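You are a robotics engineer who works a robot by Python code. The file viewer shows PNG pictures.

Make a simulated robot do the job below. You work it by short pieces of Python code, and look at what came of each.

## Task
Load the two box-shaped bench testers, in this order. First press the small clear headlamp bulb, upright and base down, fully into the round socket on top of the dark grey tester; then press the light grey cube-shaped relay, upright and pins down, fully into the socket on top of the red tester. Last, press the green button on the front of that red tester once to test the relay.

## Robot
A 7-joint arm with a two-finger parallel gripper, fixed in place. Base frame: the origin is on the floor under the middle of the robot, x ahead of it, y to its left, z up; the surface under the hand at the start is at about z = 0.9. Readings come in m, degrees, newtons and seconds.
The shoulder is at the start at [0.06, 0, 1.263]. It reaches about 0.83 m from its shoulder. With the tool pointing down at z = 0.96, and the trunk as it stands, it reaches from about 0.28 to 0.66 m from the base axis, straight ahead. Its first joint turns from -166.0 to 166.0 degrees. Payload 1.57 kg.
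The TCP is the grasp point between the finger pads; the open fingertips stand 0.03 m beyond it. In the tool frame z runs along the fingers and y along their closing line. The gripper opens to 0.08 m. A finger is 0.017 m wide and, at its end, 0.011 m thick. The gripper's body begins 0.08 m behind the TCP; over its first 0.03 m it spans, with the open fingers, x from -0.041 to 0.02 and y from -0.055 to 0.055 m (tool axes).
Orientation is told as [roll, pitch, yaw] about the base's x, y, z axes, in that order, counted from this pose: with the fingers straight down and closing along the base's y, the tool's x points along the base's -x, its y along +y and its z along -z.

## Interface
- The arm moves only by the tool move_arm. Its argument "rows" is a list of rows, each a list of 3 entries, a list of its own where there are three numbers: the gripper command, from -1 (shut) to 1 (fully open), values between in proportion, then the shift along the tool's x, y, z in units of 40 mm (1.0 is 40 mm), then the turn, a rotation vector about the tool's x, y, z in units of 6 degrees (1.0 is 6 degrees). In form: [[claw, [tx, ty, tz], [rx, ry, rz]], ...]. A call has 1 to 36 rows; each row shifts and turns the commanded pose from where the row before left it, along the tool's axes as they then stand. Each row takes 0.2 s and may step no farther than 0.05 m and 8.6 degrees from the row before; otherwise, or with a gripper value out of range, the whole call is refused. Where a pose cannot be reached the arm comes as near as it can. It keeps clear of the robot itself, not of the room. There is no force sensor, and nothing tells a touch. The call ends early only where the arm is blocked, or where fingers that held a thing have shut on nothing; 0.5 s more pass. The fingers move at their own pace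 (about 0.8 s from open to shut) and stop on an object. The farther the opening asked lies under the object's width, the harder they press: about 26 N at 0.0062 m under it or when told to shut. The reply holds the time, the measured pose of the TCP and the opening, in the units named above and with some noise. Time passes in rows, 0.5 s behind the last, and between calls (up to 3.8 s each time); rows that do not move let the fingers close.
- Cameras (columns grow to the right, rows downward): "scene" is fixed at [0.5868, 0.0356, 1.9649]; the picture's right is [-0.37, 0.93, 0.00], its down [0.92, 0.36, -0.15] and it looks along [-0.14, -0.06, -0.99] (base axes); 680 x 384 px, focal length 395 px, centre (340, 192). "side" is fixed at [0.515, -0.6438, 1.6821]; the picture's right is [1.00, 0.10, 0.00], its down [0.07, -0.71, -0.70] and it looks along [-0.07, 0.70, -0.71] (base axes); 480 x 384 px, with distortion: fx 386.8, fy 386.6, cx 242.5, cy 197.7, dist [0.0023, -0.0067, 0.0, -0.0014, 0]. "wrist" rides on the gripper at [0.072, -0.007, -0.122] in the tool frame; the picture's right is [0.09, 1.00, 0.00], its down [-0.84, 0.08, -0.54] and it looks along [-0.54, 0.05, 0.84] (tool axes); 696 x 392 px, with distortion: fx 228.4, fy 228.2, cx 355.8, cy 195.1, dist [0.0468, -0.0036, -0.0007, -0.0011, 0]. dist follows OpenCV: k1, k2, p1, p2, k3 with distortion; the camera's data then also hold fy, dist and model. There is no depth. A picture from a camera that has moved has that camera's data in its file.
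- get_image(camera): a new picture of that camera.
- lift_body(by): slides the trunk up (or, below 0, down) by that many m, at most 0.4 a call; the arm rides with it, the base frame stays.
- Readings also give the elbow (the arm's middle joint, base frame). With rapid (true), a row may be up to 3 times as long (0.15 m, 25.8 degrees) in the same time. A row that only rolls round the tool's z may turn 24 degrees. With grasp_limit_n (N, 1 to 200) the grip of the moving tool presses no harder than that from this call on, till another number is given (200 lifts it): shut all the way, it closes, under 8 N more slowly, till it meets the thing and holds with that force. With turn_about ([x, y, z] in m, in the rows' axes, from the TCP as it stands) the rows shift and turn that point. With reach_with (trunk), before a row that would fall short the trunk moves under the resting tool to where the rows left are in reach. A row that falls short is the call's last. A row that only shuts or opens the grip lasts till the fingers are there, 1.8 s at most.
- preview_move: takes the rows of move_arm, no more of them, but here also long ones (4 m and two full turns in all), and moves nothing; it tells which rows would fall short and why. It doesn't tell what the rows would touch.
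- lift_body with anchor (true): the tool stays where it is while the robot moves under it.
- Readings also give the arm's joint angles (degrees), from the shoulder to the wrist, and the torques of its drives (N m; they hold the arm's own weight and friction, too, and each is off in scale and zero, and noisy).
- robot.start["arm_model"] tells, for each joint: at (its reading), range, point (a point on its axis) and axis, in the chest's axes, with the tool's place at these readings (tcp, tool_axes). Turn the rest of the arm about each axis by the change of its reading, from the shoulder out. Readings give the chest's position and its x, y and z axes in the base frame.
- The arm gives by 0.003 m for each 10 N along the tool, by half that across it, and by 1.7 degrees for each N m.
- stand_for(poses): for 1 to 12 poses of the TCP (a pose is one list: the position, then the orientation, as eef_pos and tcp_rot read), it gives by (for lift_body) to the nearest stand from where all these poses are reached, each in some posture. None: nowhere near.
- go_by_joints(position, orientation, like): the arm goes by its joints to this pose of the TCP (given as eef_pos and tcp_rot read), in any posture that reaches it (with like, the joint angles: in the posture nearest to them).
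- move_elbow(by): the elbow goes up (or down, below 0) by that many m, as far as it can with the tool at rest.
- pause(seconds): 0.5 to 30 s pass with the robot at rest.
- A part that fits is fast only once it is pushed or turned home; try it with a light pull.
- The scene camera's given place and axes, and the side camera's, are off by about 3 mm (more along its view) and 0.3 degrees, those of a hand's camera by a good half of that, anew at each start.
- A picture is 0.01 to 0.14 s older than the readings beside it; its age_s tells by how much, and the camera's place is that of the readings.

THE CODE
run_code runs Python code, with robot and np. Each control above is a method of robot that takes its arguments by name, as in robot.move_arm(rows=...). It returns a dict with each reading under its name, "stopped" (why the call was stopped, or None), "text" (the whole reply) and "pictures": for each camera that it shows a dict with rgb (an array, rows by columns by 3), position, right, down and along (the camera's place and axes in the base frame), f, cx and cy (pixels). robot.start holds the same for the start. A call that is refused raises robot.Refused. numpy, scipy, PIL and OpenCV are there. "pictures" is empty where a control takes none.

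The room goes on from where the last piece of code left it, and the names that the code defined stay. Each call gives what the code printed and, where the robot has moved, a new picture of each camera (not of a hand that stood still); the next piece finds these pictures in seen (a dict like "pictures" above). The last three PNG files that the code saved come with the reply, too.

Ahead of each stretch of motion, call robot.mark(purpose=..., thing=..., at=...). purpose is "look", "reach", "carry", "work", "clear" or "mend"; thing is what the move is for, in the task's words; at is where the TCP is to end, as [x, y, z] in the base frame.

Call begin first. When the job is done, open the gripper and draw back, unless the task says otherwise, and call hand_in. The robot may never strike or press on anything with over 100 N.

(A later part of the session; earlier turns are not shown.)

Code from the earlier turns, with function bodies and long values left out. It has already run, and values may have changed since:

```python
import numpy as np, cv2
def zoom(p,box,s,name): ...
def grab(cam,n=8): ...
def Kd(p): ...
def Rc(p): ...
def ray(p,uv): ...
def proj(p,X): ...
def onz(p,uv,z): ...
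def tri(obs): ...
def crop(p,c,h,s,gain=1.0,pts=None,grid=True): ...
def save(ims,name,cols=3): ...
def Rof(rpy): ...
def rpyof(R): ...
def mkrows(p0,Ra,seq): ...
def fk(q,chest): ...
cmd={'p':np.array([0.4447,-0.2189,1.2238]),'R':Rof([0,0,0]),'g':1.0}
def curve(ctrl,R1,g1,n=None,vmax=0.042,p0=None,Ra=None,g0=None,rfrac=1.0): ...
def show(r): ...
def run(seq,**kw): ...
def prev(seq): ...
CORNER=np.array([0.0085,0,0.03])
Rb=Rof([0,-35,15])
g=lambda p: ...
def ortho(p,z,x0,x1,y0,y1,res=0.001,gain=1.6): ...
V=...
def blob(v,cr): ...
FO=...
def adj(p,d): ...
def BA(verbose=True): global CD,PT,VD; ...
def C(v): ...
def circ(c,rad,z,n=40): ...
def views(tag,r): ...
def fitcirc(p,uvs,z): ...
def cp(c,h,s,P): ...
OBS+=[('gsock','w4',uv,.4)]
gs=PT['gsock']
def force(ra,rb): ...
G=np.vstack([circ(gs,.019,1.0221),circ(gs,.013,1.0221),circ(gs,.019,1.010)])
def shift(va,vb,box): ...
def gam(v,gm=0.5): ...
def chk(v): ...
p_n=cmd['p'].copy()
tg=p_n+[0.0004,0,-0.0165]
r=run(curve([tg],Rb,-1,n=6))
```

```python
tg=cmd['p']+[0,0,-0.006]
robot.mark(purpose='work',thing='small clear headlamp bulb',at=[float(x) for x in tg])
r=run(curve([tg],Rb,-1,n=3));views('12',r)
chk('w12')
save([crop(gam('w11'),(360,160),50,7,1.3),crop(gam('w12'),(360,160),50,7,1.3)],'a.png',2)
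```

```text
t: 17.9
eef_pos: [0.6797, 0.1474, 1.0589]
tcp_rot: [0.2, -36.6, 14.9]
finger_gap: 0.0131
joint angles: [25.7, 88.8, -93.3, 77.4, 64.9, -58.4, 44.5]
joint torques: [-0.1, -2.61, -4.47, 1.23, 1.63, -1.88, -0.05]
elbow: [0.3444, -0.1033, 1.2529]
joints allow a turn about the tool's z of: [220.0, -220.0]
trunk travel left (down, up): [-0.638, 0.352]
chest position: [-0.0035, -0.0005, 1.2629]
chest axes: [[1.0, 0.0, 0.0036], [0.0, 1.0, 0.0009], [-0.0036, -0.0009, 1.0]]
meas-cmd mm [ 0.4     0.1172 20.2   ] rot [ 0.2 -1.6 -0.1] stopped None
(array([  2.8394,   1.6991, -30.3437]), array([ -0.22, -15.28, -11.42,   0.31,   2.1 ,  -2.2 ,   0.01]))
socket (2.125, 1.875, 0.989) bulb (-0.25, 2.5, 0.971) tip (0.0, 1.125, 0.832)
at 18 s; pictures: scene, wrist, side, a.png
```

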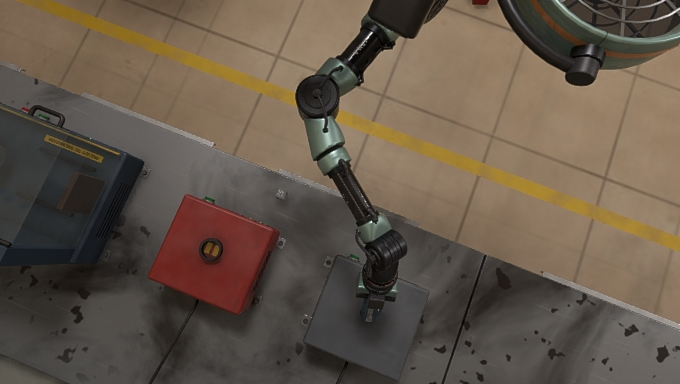

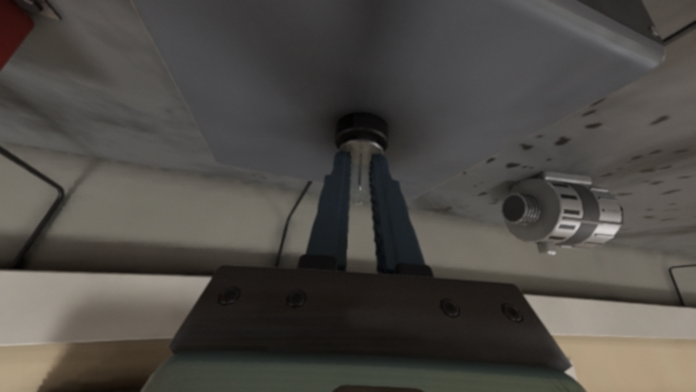

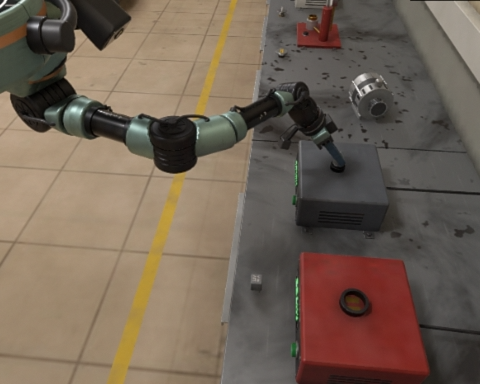

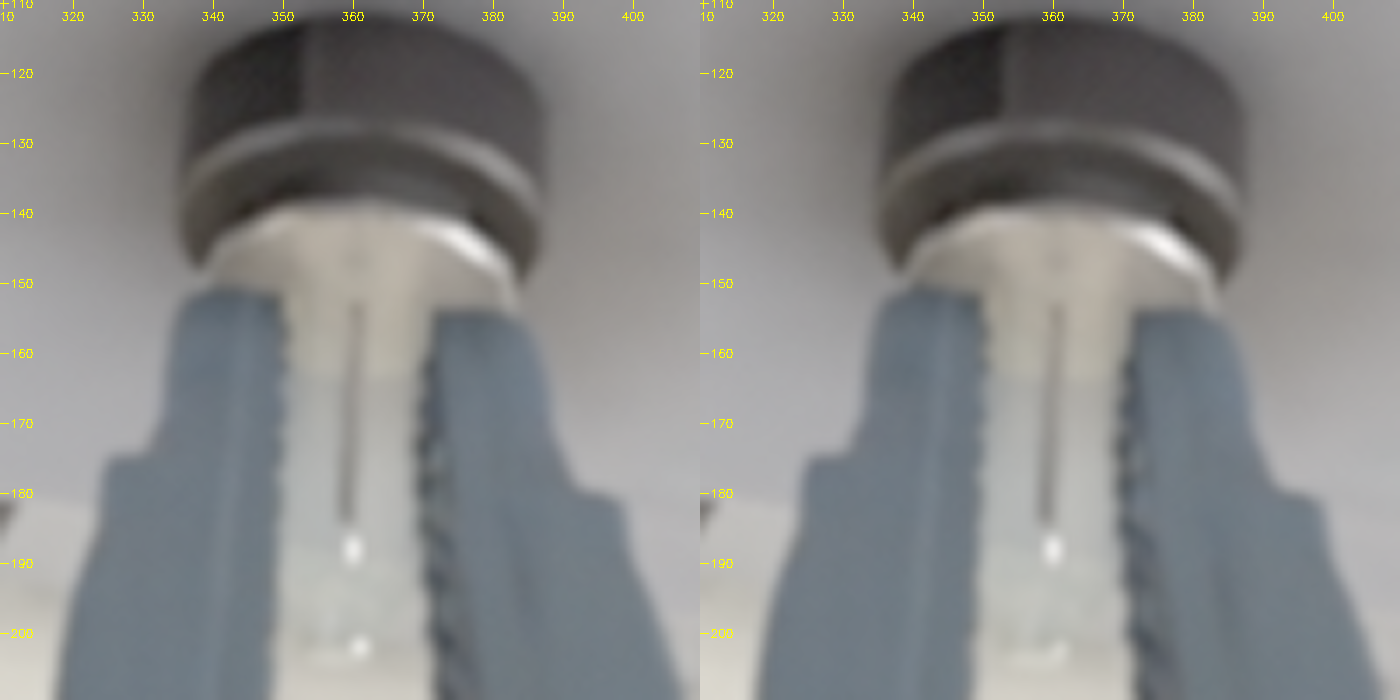

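```python
tg=np.array([cmd['p'][0],cmd['p'][1]+0.0004,1.0608])
robot.mark(purpose='work',thing='small clear headlamp bulb',at=[float(x) for x in tg])
r=run(curve([tg],Rb,-1,n=7));views('13',r)
chk('w13')
save([crop(gam('w12'),(360,160),50,7,1.3),crop(gam('w13'),(360,160),50,7,1.3)],'a.png',2)
```

```text
t: 19.6
eef_pos: [0.6778, 0.147, 1.0608]
tcp_rot: [0.2, -34.9, 14.8]
finger_gap: 0.0131
joint angles: [25.3, 90.5, -93.3, 76.7, 68.1, -59.8, 43.5]
joint torques: [0.64, 12.99, 6.58, 0.93, -0.42, 0.31, -0.09]
elbow: [0.3445, -0.0991, 1.2652]
joints allow a turn about the tool's z of: [220.0, -220.0]
trunk travel left (down, up): [-0.638, 0.352]
chest position: [-0.0005, 0.0004, 1.2615]
chest axes: [[1.0, 0.0, 0.0001], [0.0, 1.0, 0.0], [-0.0001, 0.0, 1.0]]
meas-cmd mm [-1.5    -0.6828  0.    ] rot [ 0.2  0.1 -0.2] stopped None
(array([-0.8742, -0.9659,  0.453 ]), array([ 0.52,  0.32, -0.37,  0.01,  0.05, -0.01, -0.03]))
socket (2.125, -0.5, 0.995) bulb (-0.25, 2.5, 0.965) tip (0.0, 0.0, 0.904)
at 20 s; pictures: scene, wrist, side, a.png
```

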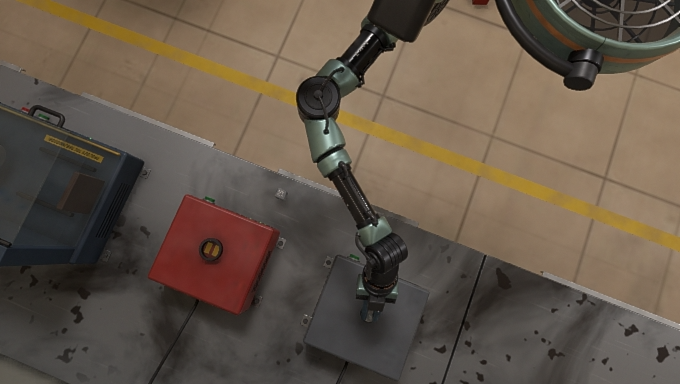

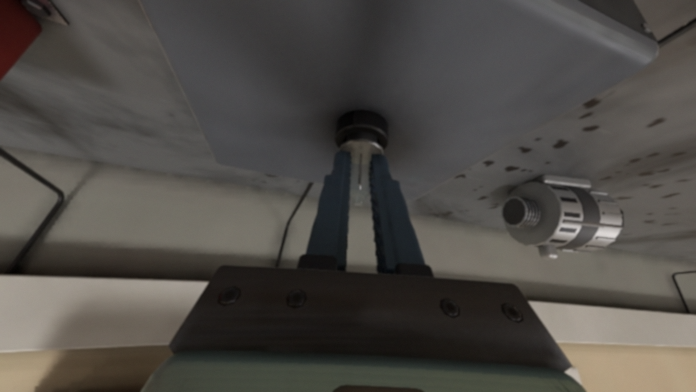

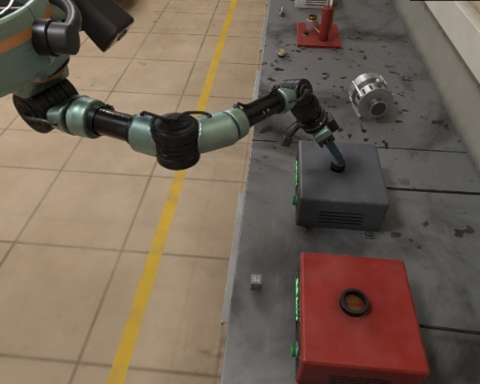

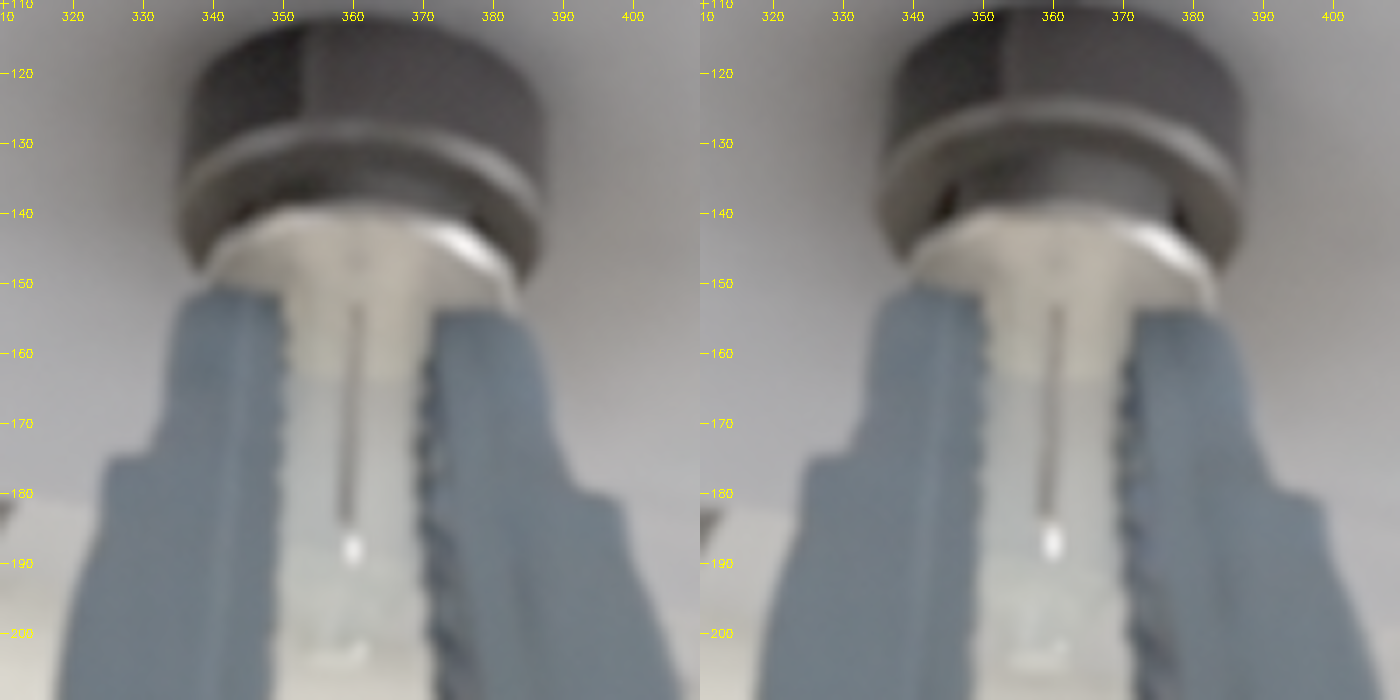

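```python
tg=np.array([0.6789,0.1473,1.0920])
robot.mark(purpose='work',thing='small clear headlamp bulb',at=[float(x) for x in tg])
r=run(curve([tg],Rb,-1,n=4));views('14',r)
print(force(V['w9'][2],r))
print('base',shift('w4','w14',(345,115,378,130)))
save([crop(gam('w4'),(360,125),45,8,1.3),crop(gam('w14'),(360,125),45,8,1.3,proj(C('w14'),G))],'a.png',2)
```

```text
t: 20.9
eef_pos: [0.6787, 0.1472, 1.0921]
tcp_rot: [0.2, -34.9, 14.8]
finger_gap: 0.0131
joint angles: [25.3, 92.7, -91.5, 76.8, 70.3, -61.9, 42.6]
joint torques: [0.54, 12.34, 6.76, 0.6, -0.54, 0.46, 0.0]
elbow: [0.3433, -0.0994, 1.2772]
joints allow a turn about the tool's z of: [210.0, -210.0]
trunk travel left (down, up): [-0.638, 0.352]
chest position: [-0.0003, 0.0002, 1.2666]
chest axes: [[1.0, 0.0, 0.0], [0.0, 1.0, 0.0], [0.0, 0.0, 1.0]]
meas-cmd mm [-0.2 -0.1  0.1] rot [ 0.2  0.1 -0.2] stopped None
(array([ 1.2733, -0.1457, -0.9366]), array([ 0.42, -0.33, -0.19, -0.32, -0.07,  0.14,  0.06]))
base (-0.125, 1.875, 0.912)
at 21 s; pictures: scene, wrist, side, a.png
```

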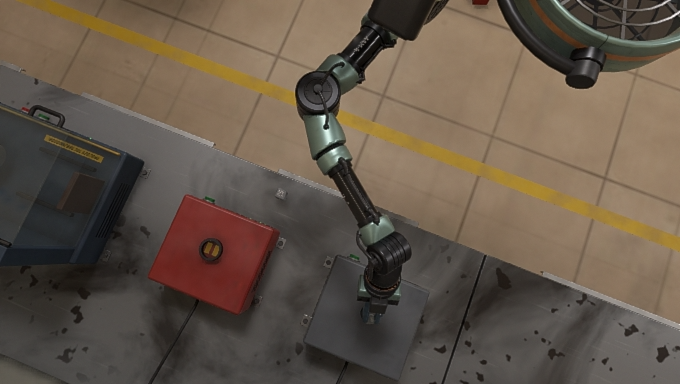

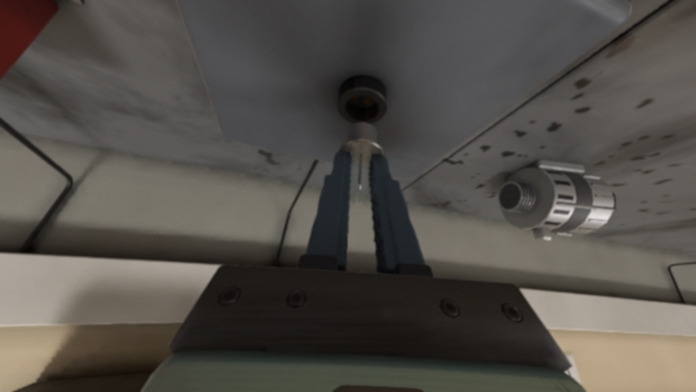

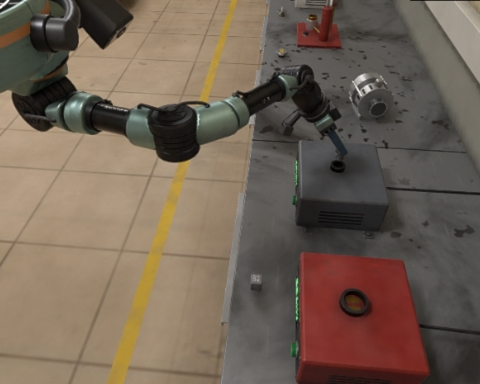

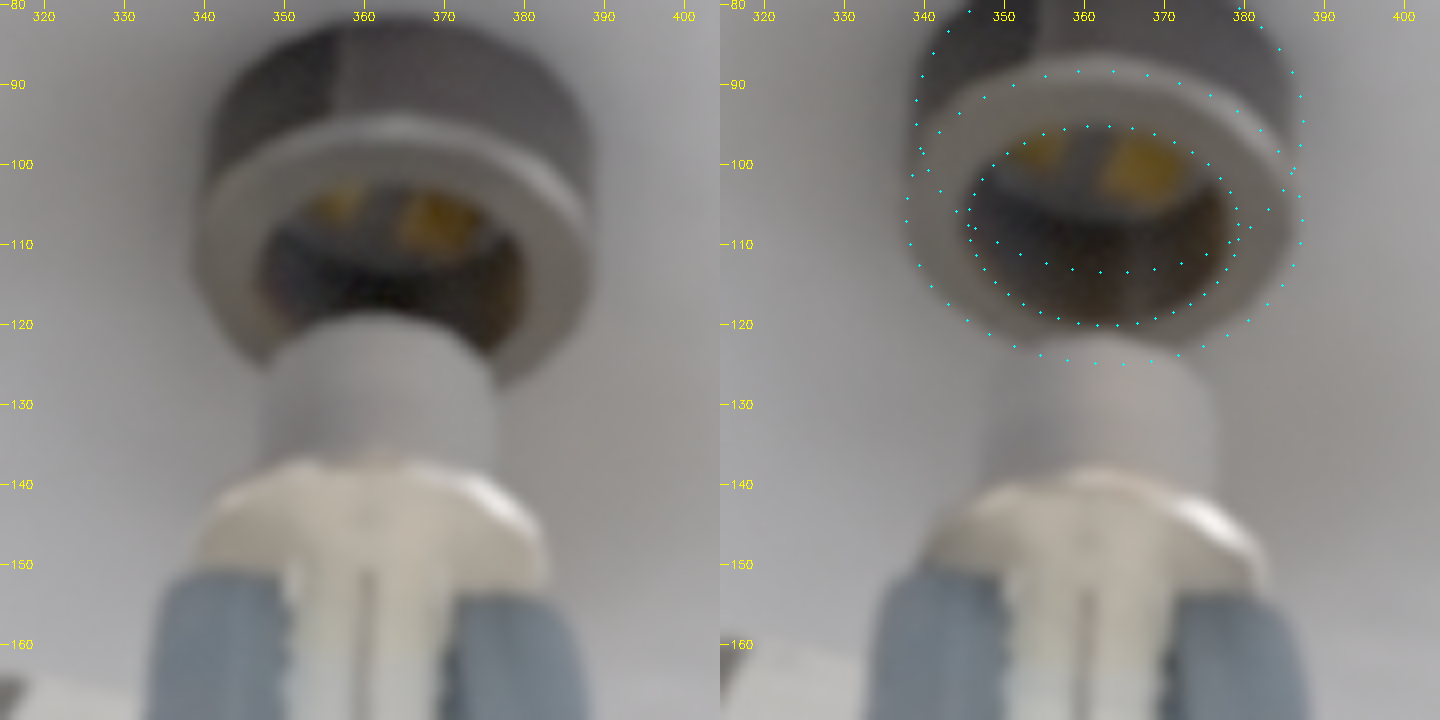

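```python
tg=np.array([0.6790,0.1470,1.0495])
robot.mark(purpose='work',thing='small clear headlamp bulb',at=[float(x) for x in tg])
zs=[1.088,1.080,1.072,1.066,1.061,1.057,1.0535,1.051,1.0495]
r=run([(-1,np.array([tg[0],tg[1],z]),Rb) for z in zs]);views('15',r)
chk('w15')
save([crop(gam('w12'),(360,160),50,7,1.3),crop(gam('w15'),(360,160),50,7,1.3)],'a.png',2)
```

```text
t: 22.9
eef_pos: [0.6789, 0.1492, 1.0586]
tcp_rot: [0.2, -36.0, 14.8]
finger_gap: 0.0131
joint angles: [25.3, 88.8, -93.1, 76.9, 65.7, -58.9, 44.1]
joint torques: [0.75, 4.76, 0.77, 0.71, 0.47, -0.82, -0.03]
elbow: [0.3452, -0.1005, 1.2596]
joints allow a turn about the tool's z of: [220.0, -220.0]
trunk travel left (down, up): [-0.638, 0.352]
chest position: [-0.0015, -0.0014, 1.2653]
chest axes: [[1.0, 0.0, 0.0019], [0.0, 1.0, 0.0004], [-0.0019, -0.0004, 1.0]]
meas-cmd mm [-0.1  2.2  9.1] rot [ 0.2 -1.  -0.2] stopped None
(array([  1.9564,  -0.0124, -16.0775]), array([ 0.63, -7.91, -6.18, -0.21,  0.94, -1.14,  0.03]))
socket (0.0, 1.25, 0.995) bulb (0.0, 2.625, 0.973) tip (0.0, 0.5, 0.883)
at 23 s; pictures: scene, wrist, side, a.png
```

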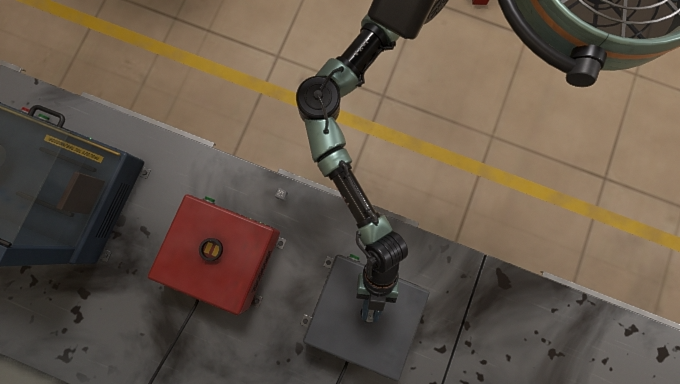

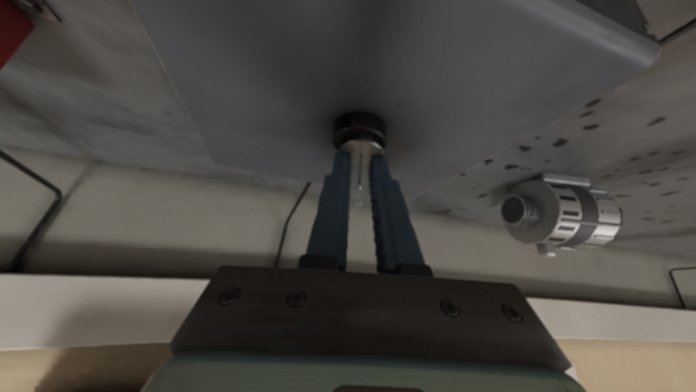

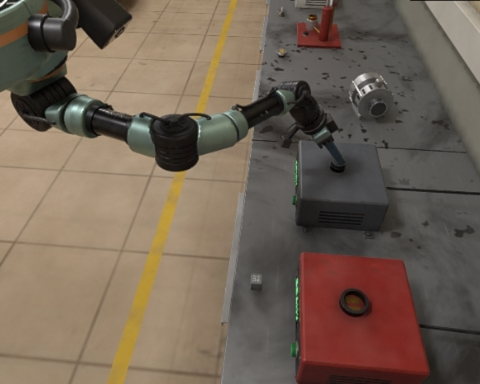

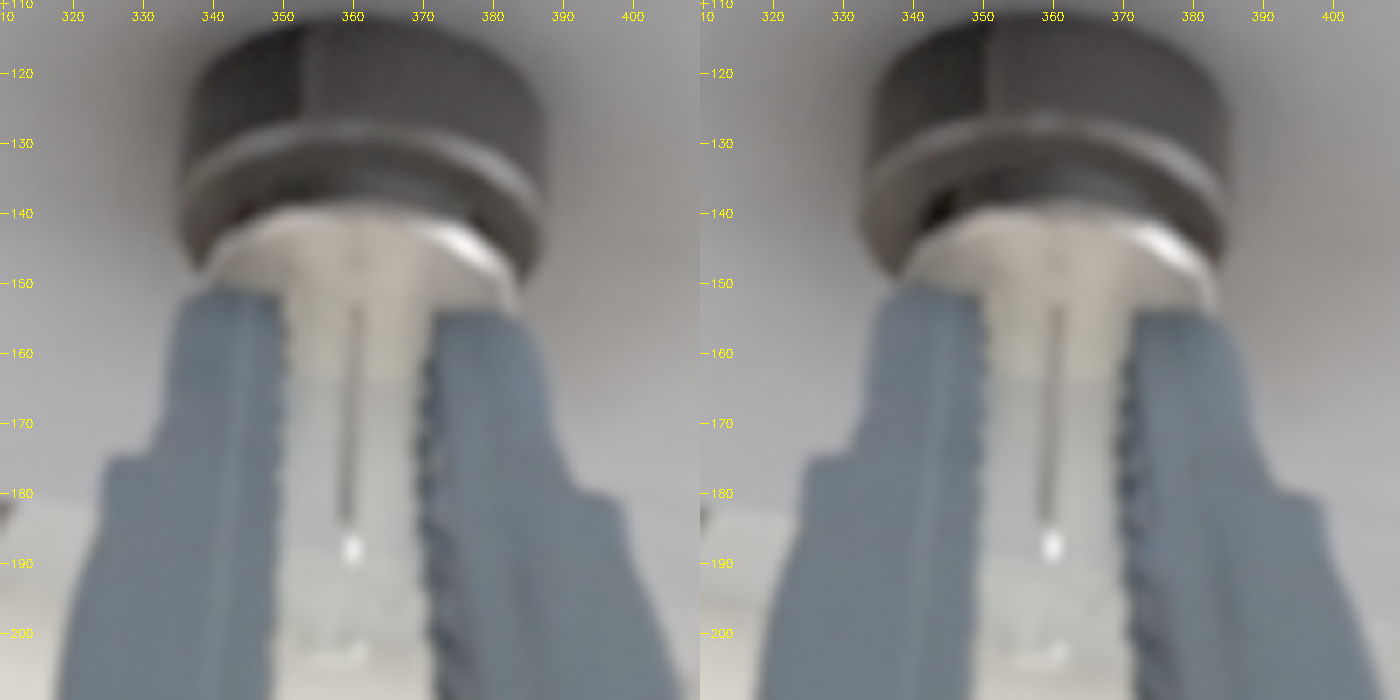

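```python
tg=np.array([0.6792,0.1480,1.0597])
robot.mark(purpose='work',thing='small clear headlamp bulb',at=[float(x) for x in tg])
r=run(curve([tg],Rb,-1,n=5));views('16',r)
chk('w16')
save([crop(gam('w15'),(360,160),50,7,1.3),crop(gam('w16'),(360,160),50,7,1.3)],'a.png',2)
```

```text
t: 24.1
eef_pos: [0.6803, 0.1473, 1.0598]
tcp_rot: [0.2, -35.1, 14.9]
finger_gap: 0.0131
joint angles: [25.2, 89.0, -92.7, 76.3, 66.7, -59.8, 43.0]
joint torques: [-0.13, 13.08, 6.52, 0.81, -0.31, 0.22, -0.12]
elbow: [0.3495, -0.1021, 1.2571]
joints allow a turn about the tool's z of: [220.0, -220.0]
trunk travel left (down, up): [-0.638, 0.352]
chest position: [-0.0002, 0.0003, 1.2646]
chest axes: [[1.0, 0.0, 0.0001], [0.0, 1.0, 0.0001], [-0.0001, -0.0001, 1.0]]
meas-cmd mm [ 1.1 -0.7  0.1] rot [ 0.2 -0.1 -0.1] stopped None
(array([-0.2199, -0.0886,  0.1213]), array([-0.25,  0.41, -0.43, -0.11,  0.16, -0.1 , -0.06]))
socket (2.625, 0.75, 0.99) bulb (-0.25, 2.5, 0.967) tip (0.0, 0.25, 0.899)
at 24 s; pictures: scene, wrist, side, a.png
```

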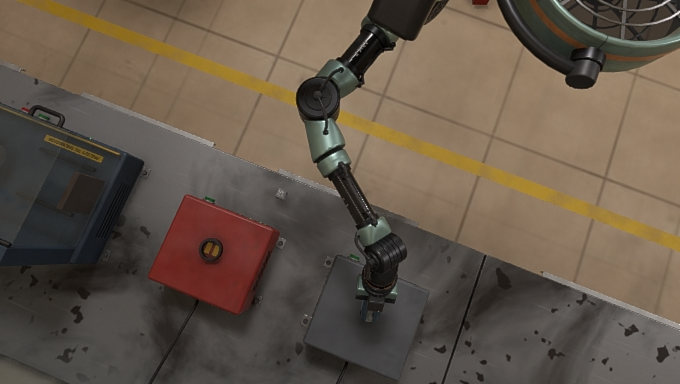

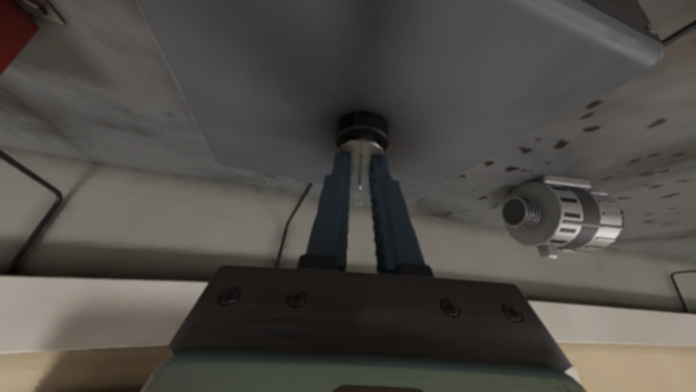

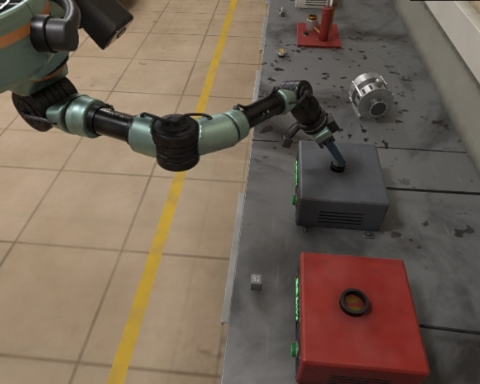

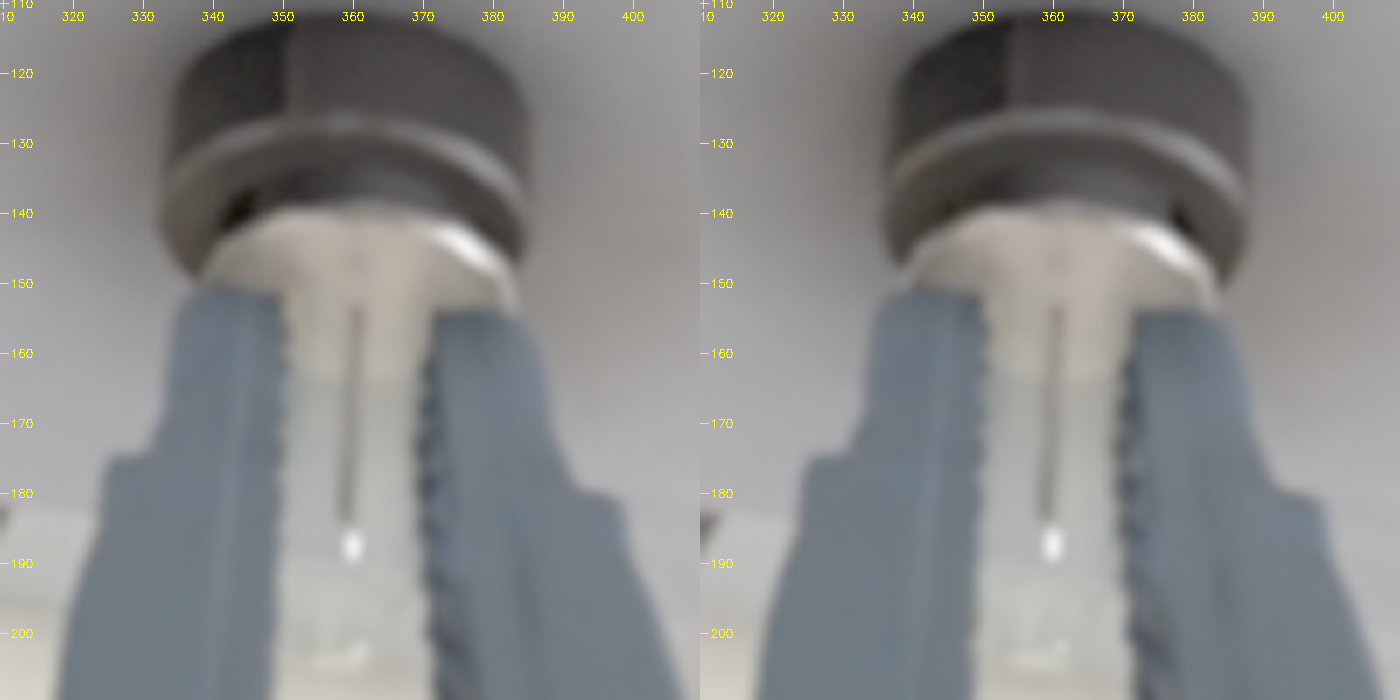

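```python
tg=np.array([0.6790,0.1476,1.040]);nz=np.array([0.6790,0.1476,1.0580])
robot.mark(purpose='work',thing='small clear headlamp bulb',at=[float(x) for x in nz])
s1=curve([tg],Rb,-1,n=5);s2=curve([nz],Rb,-1,n=4,p0=tg)
r=run(s1+[s1[-1]]*2+s2);views('17',r);chk('w17')
robot.mark(purpose='clear',thing='small clear headlamp bulb',at=[float(x) for x in nz+[0,0,0.003]])
r=run([(-0.4,nz+[0,0,0.0001],Rb),(-0.1,nz+[0,0,0.0002],Rb),(0.1,nz+[0,0,0.0006],Rb),(0.2,nz+[0,0,0.003],Rb)]);views('18',r)
Mb=np.vstack([circ(gs,.0155,1.0296),circ(gs,.0065,1.0296,16),circ(gs,.0065,1.060,16),[[gs[0],gs[1],1.066]]])
save([crop(gam('w18'),(360,160),50,7,1.3,proj(C('w18'),np.vstack([Mb,circ(gs,.019,1.010)]))),crop(gam('w2'),(360,160),50,7,1.3)],'a.png',2)
```

```text
t: 26.6
eef_pos: [0.6792, 0.1471, 1.0593]
tcp_rot: [0.1, -34.9, 14.9]
finger_gap: 0.0131
joint angles: [25.2, 90.1, -93.3, 76.6, 67.7, -59.6, 43.4]
joint torques: [0.86, 12.6, 6.45, 0.99, -0.55, 0.33, -0.07]
elbow: [0.3435, -0.0982, 1.257]
joints allow a turn about the tool's z of: [220.0, -220.0]
trunk travel left (down, up): [-0.638, 0.352]
chest position: [0.0, -0.0006, 1.2605]
chest axes: [[1.0, 0.0, -0.0001], [0.0, 1.0, 0.0], [0.0001, 0.0, 1.0]]
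meas-cmd mm [ 0.2 -0.5  1.3] rot [ 0.1  0.1 -0.1] stopped None
(array([-0.6798, -1.0558, -0.1587]), array([ 0.74, -0.07, -0.5 ,  0.07, -0.08,  0.01, -0.01]))
socket (1.875, 1.125, 0.993) bulb (-0.125, 2.625, 0.969) tip (0.0, 0.125, 0.898)
t: 28.3
eef_pos: [0.6785, 0.1484, 1.0631]
tcp_rot: [0.1, -34.9, 14.9]
finger_gap: 0.0477
joint angles: [25.2, 90.3, -93.1, 76.6, 67.9, -59.9, 43.4]
joint torques: [0.27, 12.81, 7.1, 0.8, -0.4, 0.33, -0.09]
elbow: [0.3446, -0.1014, 1.2643]
joints allow a turn about the tool's z of: [220.0, -220.0]
trunk travel left (down, up): [-0.638, 0.352]
chest position: [-0.0001, -0.0006, 1.2606]
chest axes: [[1.0, 0.0, 0.0], [0.0, 1.0, 0.0], [0.0, 0.0, 1.0]]
meas-cmd mm [-0.5  0.8  2.1] rot [ 0.1  0.1 -0.1] stopped None
at 28 s; pictures: scene, wrist, side, a.png
```

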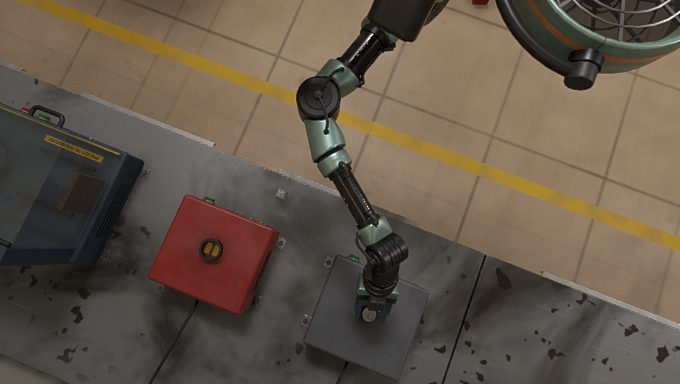

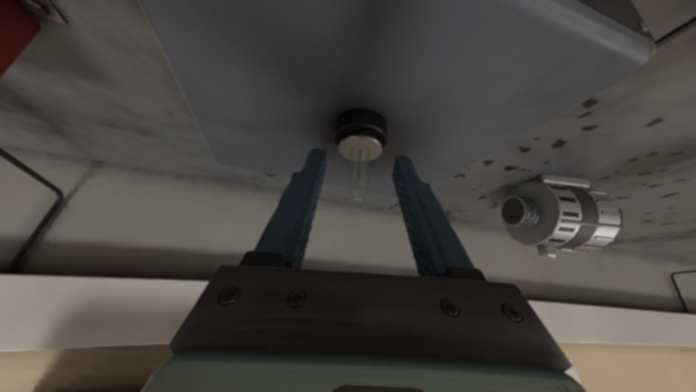

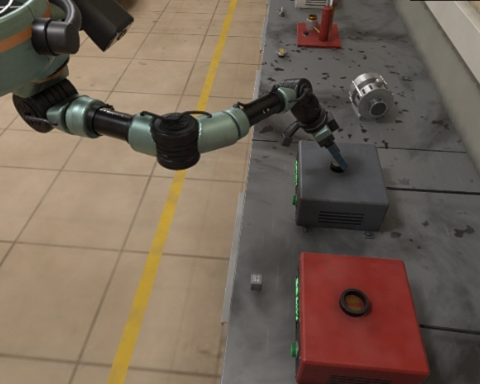

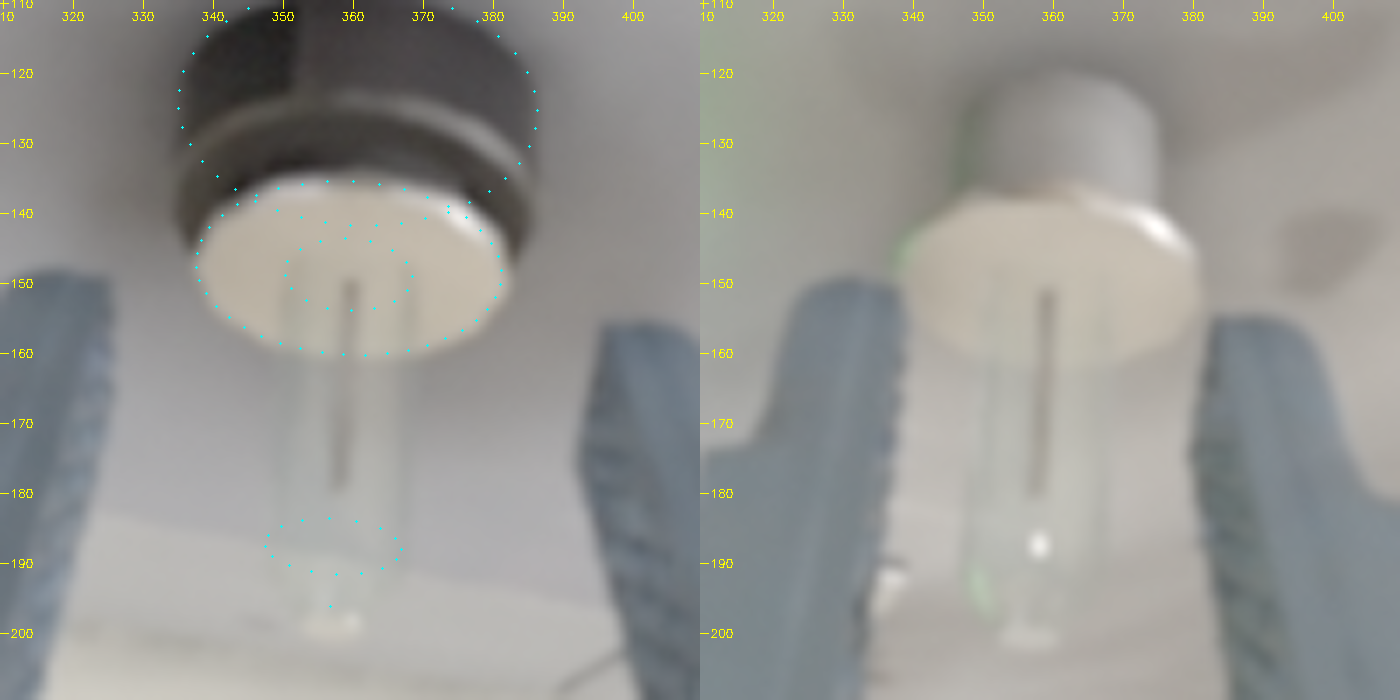

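```python
rt=PT['relaytop']
def sq(c,a,bb,yaw,z,n=6):
    t=np.linspace(-1,1,n,endpoint=False);P_=np.vstack([np.c_[t,-np.ones(n)],np.c_[np.ones(n),t],np.c_[-t,np.ones(n)],np.c_[-np.ones(n),-t]])*[a/2,bb/2]
    c_,s_=np.cos(np.radians(yaw)),np.sin(np.radians(yaw));P_=P_@np.array([[c_,s_],[-s_,c_]])
    return np.c_[P_+c[:2],np.full(len(P_),z)]
Mr=np.vstack([sq(rt,.024,.024,0,.936),sq(rt,.024,.024,0,.911,1)])
save([crop(C('sc18'),(281,194),12,20,1.6,proj(C('sc18'),Mr)),crop(C('si0'),(256,282),15,16,1.6,proj(C('si0'),Mr)),crop(C('w0'),(385,130),15,16,1.6,proj(C('w0'),Mr))],'a.png')
```

```text
at 28 s; pictures: a.png
```

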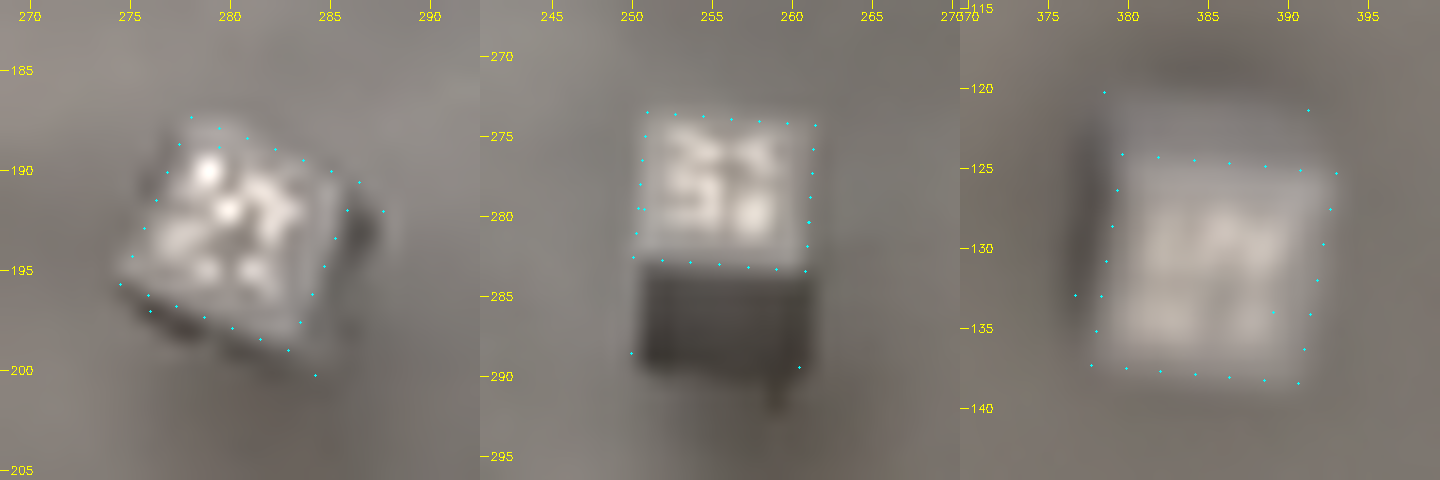

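```python
Rr=Rof([0,-35,0])
gr=np.array([rt[0]-0.0013,rt[1],0.9165])-Rr@CORNER
pre=gr-0.06*Rr[:,2]
seq=curve([cmd['p']-0.17*Rb[:,2],pre-0.13*Rr[:,2]+[0.06,0.01,0],pre],Rr,0.2)
for g_,q,R_ in seq: print((q+R_@CORNER).round(3),rpyof(R_).round(0))
def fingerpts(q,R_,gap):
    return np.array([q+R_@[x,s*(gap/2+e),z] for x in(-.0085,0,.0085) for s in(-1,1) for e in(0,.011) for z in np.arange(-.03,.031,.005)])
mind=1;pp=cmd['p']
for g_,q,R_ in seq[:6]:
    for f_ in np.linspace(0,1,6):
        F=fingerpts(pp+(q-pp)*f_,R_,.048);mind=min(mind,np.linalg.norm(np.c_[F[:,:2]-gs[:2],np.clip(F[:,2]-1.062,0,None)],axis=1).min())
    pp=q
print('least distance from bulb axis',mind)
t=robot.preview_move(rows=mkrows(cmd['p'],cmd['R'],seq))['text'];print(t)
if t.startswith('every') and mind>0.018:
    robot.mark(purpose='reach',thing='light grey cube-shaped relay',at=[float(x) for x in gr])
    r=run(seq);views('19',r)
    save([crop(C('w19'),(362,130),45,8,1.6,proj(C('w19'),Mr)),crop(C('si19'),(338,158),18,20,1.6)],'a.png',2)
    zoom(V['w19'][1],(0,0,696,392),2,'b.png')
```

```text
[0.684 0.149 1.039] [ -0. -35.  15.]
[0.668 0.141 1.058] [  0. -35.  14.]
[0.644 0.123 1.079] [  0. -35.  13.]
[0.616 0.097 1.093] [ -0. -35.  11.]
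[0.59  0.066 1.1  ] [  0. -35.  10.]
[0.565 0.033 1.099] [  0. -35.   9.]
[ 0.543 -0.001  1.094] [ -0. -35.   8.]
[ 0.521 -0.035  1.084] [  0. -35.   6.]
[ 0.502 -0.068  1.069] [  0. -35.   5.]
[ 0.485 -0.101  1.051] [  0. -35.   4.]
[ 0.471 -0.131  1.026] [ -0. -35.   2.]
[ 0.463 -0.153  0.998] [  0. -35.   1.]
[ 0.462 -0.163  0.975] [  0. -35.   0.]
[ 0.462 -0.164  0.966] [ -0. -35.   0.]
least distance from bulb axis 0.022047327959976888
every row is in reach
t: 31.5
eef_pos: [0.4527, -0.1672, 0.996]
tcp_rot: [0.1, -35.1, 0.1]
finger_gap: 0.0477
joint angles: [96.1, 85.6, -104.3, 126.7, 55.5, -52.5, 41.0]
joint torques: [0.25, 8.29, 6.97, 2.07, -0.4, 0.36, -0.04]
elbow: [0.0584, -0.2978, 1.233]
joints allow a turn about the tool's z of: [180.0, -110.0]
trunk travel left (down, up): [-0.638, 0.352]
chest position: [0.0004, -0.0003, 1.2613]
chest axes: [[1.0, 0.0, 0.0], [0.0, 1.0, 0.0], [0.0, 0.0, 1.0]]
meas-cmd mm [ 0.4555 -2.9865  0.9009] rot [ 0.1 -0.1  0.1] stopped None
at 32 s; pictures: scene, wrist, side, a.png, b.png
```

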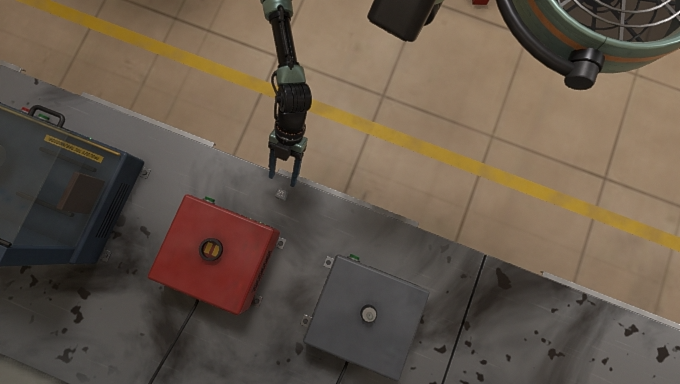

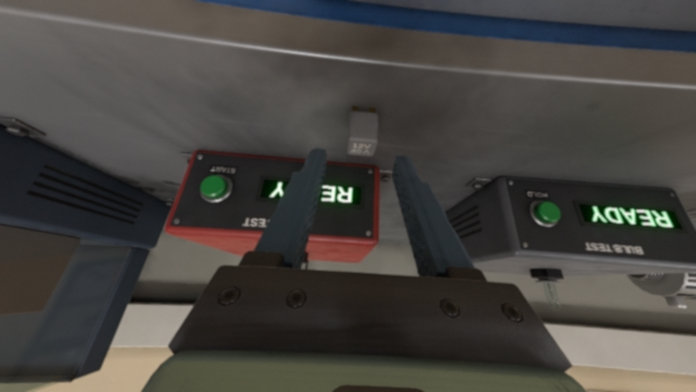

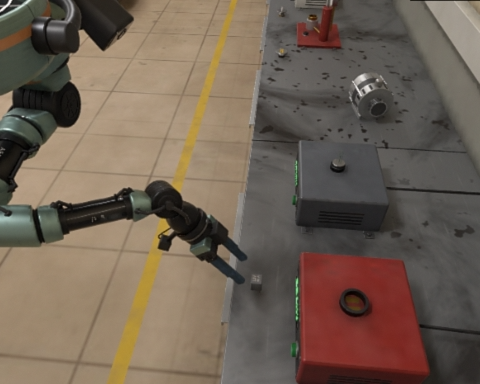

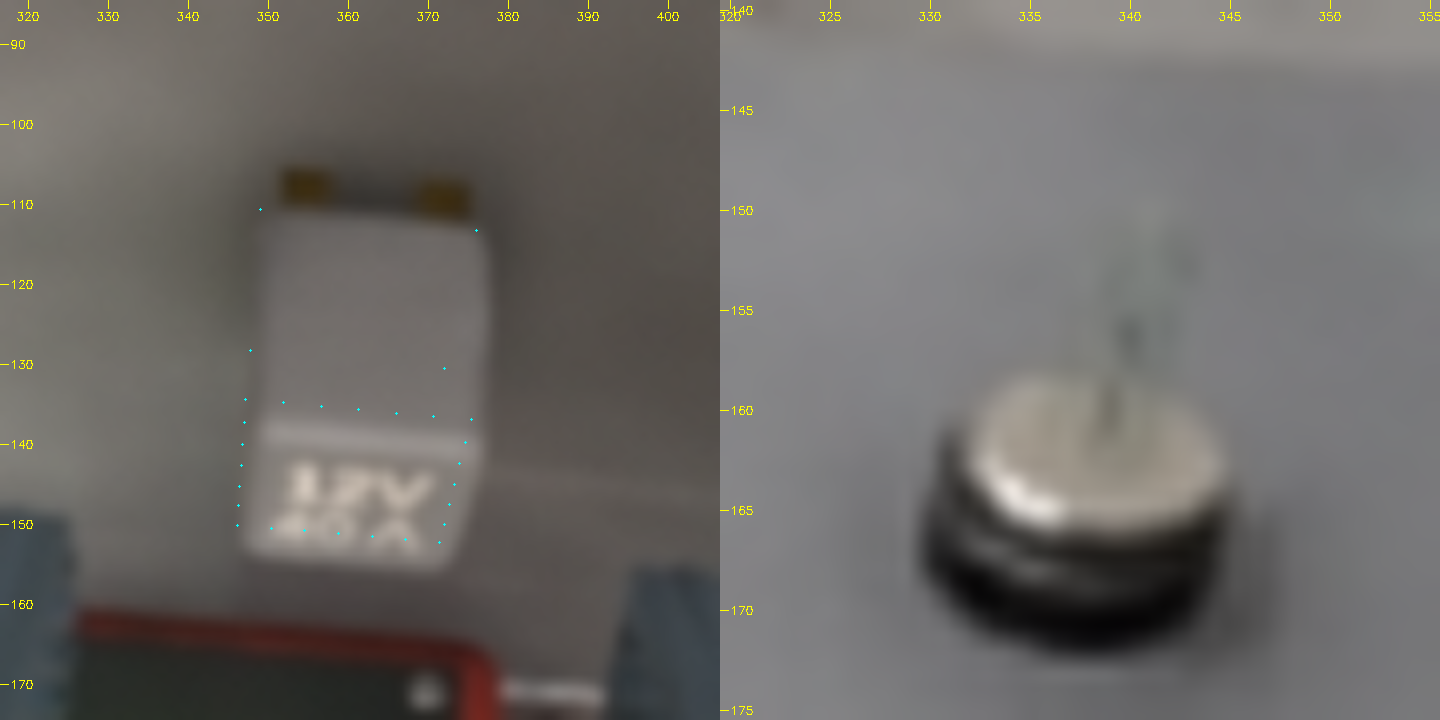

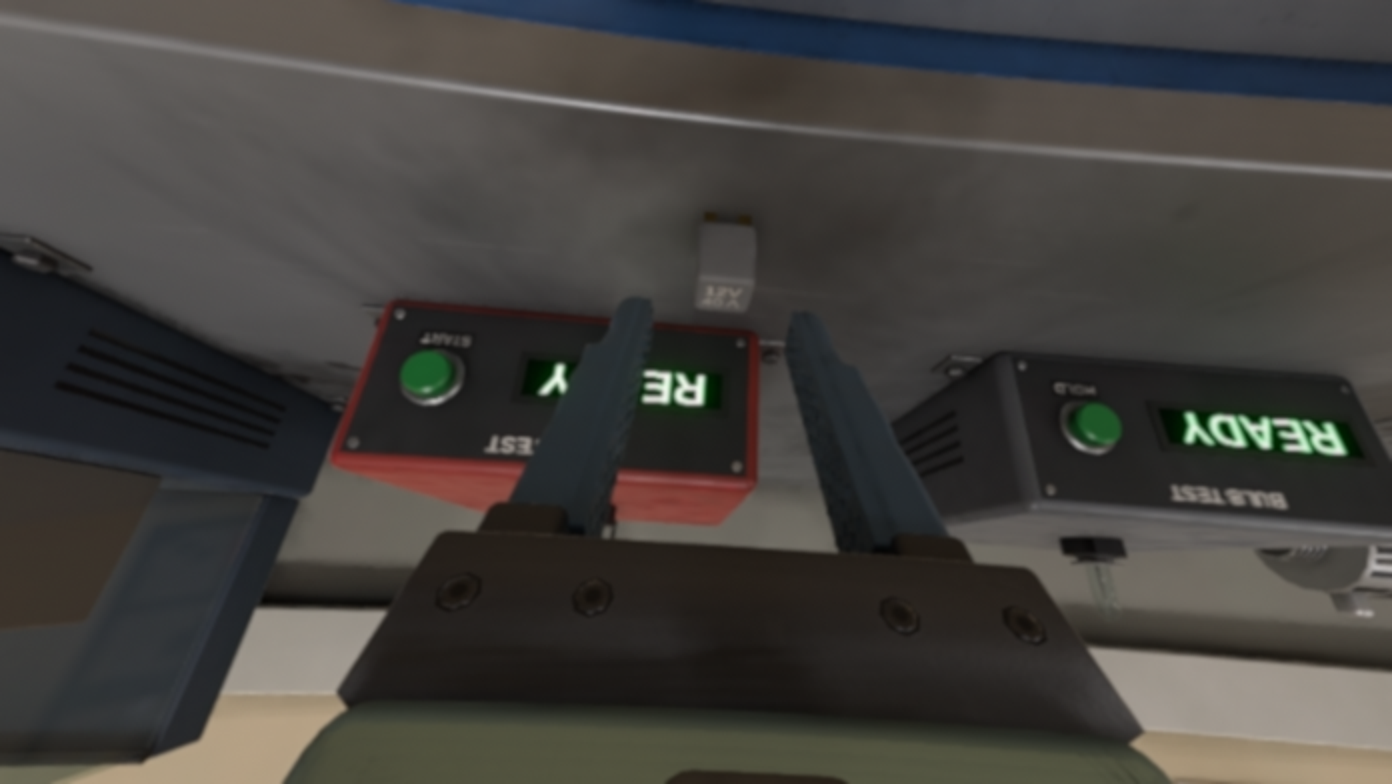

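```python
save([crop(C('w19'),(205,170),30,8,1.8),crop(C('w19'),(528,200),30,8,1.8),crop(C('w19'),(540,268),30,8,2.2),
crop(C('w19'),(190,215),30,8,1.8),crop(C('w19'),(375,180),20,12,1.8),crop(C('w19'),(365,235),20,12,1.8)],'a.png')
```

```text
at 32 s; pictures: a.png
```

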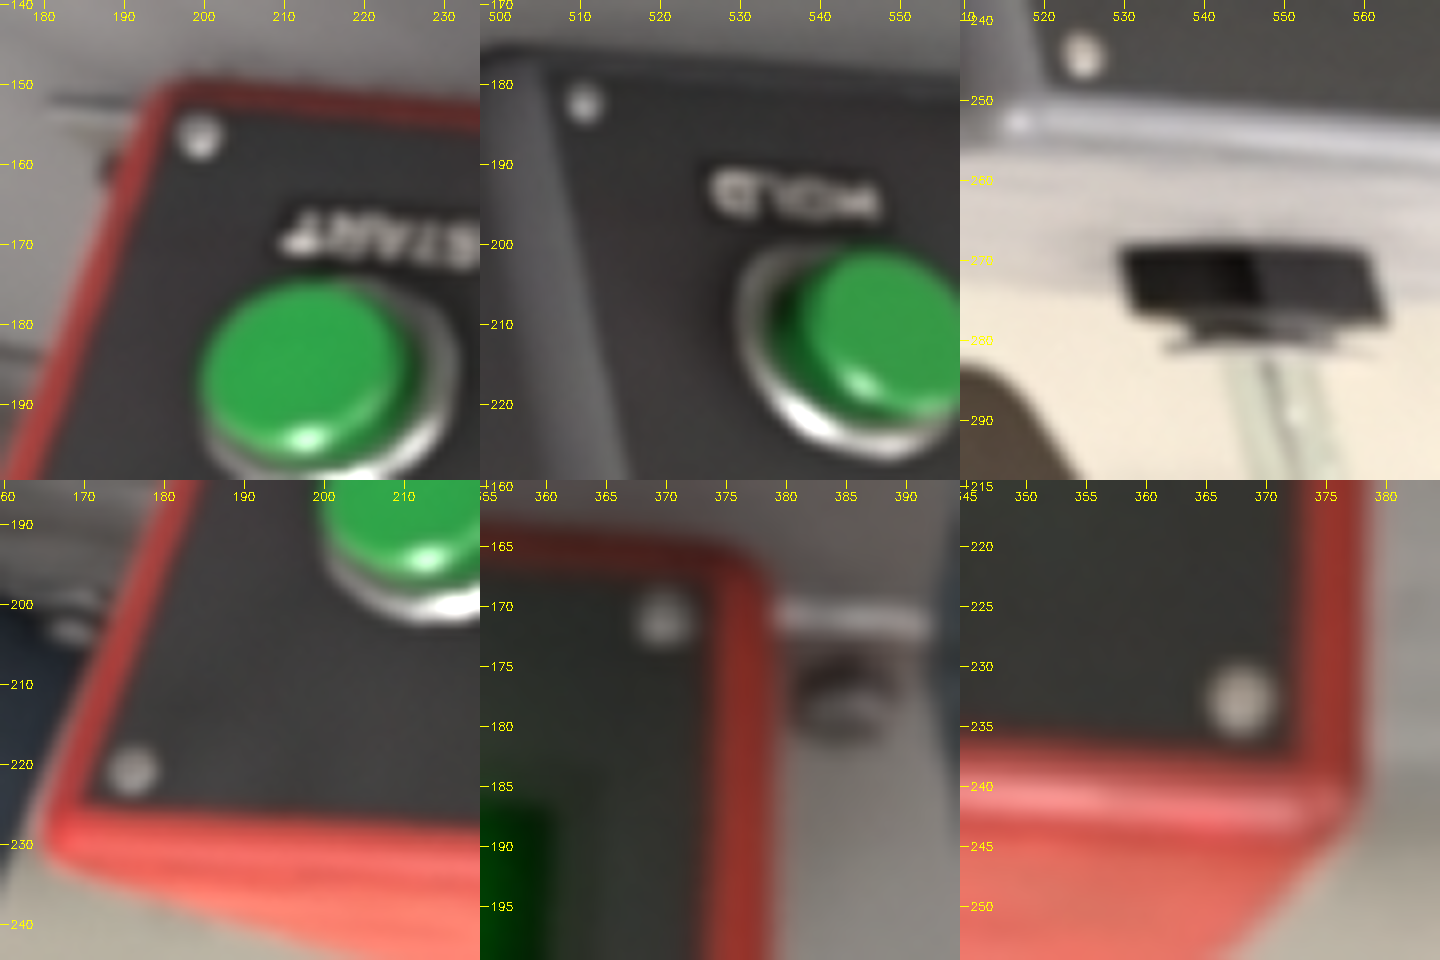

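```python
OBS+=[('relaytop','w19',(361.5,147.2),.5),('gs1','w19',(510.5,182.3),.4),('gs2','w19',(524.9,244.4),.4),('gbtn','w19',(549,210.3),.7),
('rbtn','w19',(211.8,185.4),.5),('gsock','w19',(547.2,277.5),.5),('rs1','w19',(369.8,171),.4),('rs1','w0',(386,170.8),.4),('rs2','w19',(367.9,232.9),.4),('rs2','w0',(391.1,191.5),.4)]
Vall=V;used={o[1] for o in OBS}|{o[0] for o in FO}
V={k:v for k,v in Vall.items() if k in used};BA();V=Vall
rt=PT['relaytop']
Mr=np.vstack([sq(rt,.024,.024,0,rt[2]),sq(rt,.024,.024,0,.910,2)])
save([crop(C('w19'),(362,130),30,12,1.6,proj(C('w19'),Mr)),crop(C('si19'),(256,282),15,24,1.6,proj(C('si19'),Mr))],'a.png',2)
print(VD['w19'])
```

```text
cost 25.542340222566214 97 eg 0.0012388141177470343 zt 0.8994256856894777 0.0008002568927693697
scene [2.1432 0.3985 0.7431] [ 0.0057 -0.0809 -0.0706]
side [-1.4927 -0.4377 -1.0161] [ 0.0682 -0.101  -0.1518]
wrist [-2.0791  0.805   0.1671] [0.2956 0.2012 0.037 ]
flange [0.486  0.2762 0.9194] [0.8133 0.5    0.7131]
gbtn [0.5781 0.0748 0.9548] [0.8514 0.575  0.7068]
gc [0.5946 0.0356 1.0062] [1.0326 1.165  1.8339]
gs1 [0.5889 0.0438 0.9135] [0.8561 0.5522 0.6834]
gs2 [0.5888 0.0438 0.9957] [0.8004 0.5205 0.6591]
gsock [0.6894 0.15   1.0225] [0.783  0.4973 0.681 ]
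rbtn [ 0.5778 -0.3253  0.9552] [1.1603 0.8332 1.0106]
rc [ 0.5947 -0.364   1.0075] [1.2387 1.0873 2.3134]
relaytop [ 0.4983 -0.1636  0.9388] [0.8562 0.4861 0.8702]
rs1 [ 0.588  -0.1447  0.9141] [1.5597 0.6265 1.2609]
rs2 [ 0.5881 -0.1444  0.9958] [1.2302 0.5594 0.8581]
rsock [ 0.6891 -0.2505  1.0237] [1.1287 0.6831 1.3266]
[-0.0003 -0.0001 -0.0002 -0.0005  0.0007 -0.0002]
at 32 s; pictures: a.png
```

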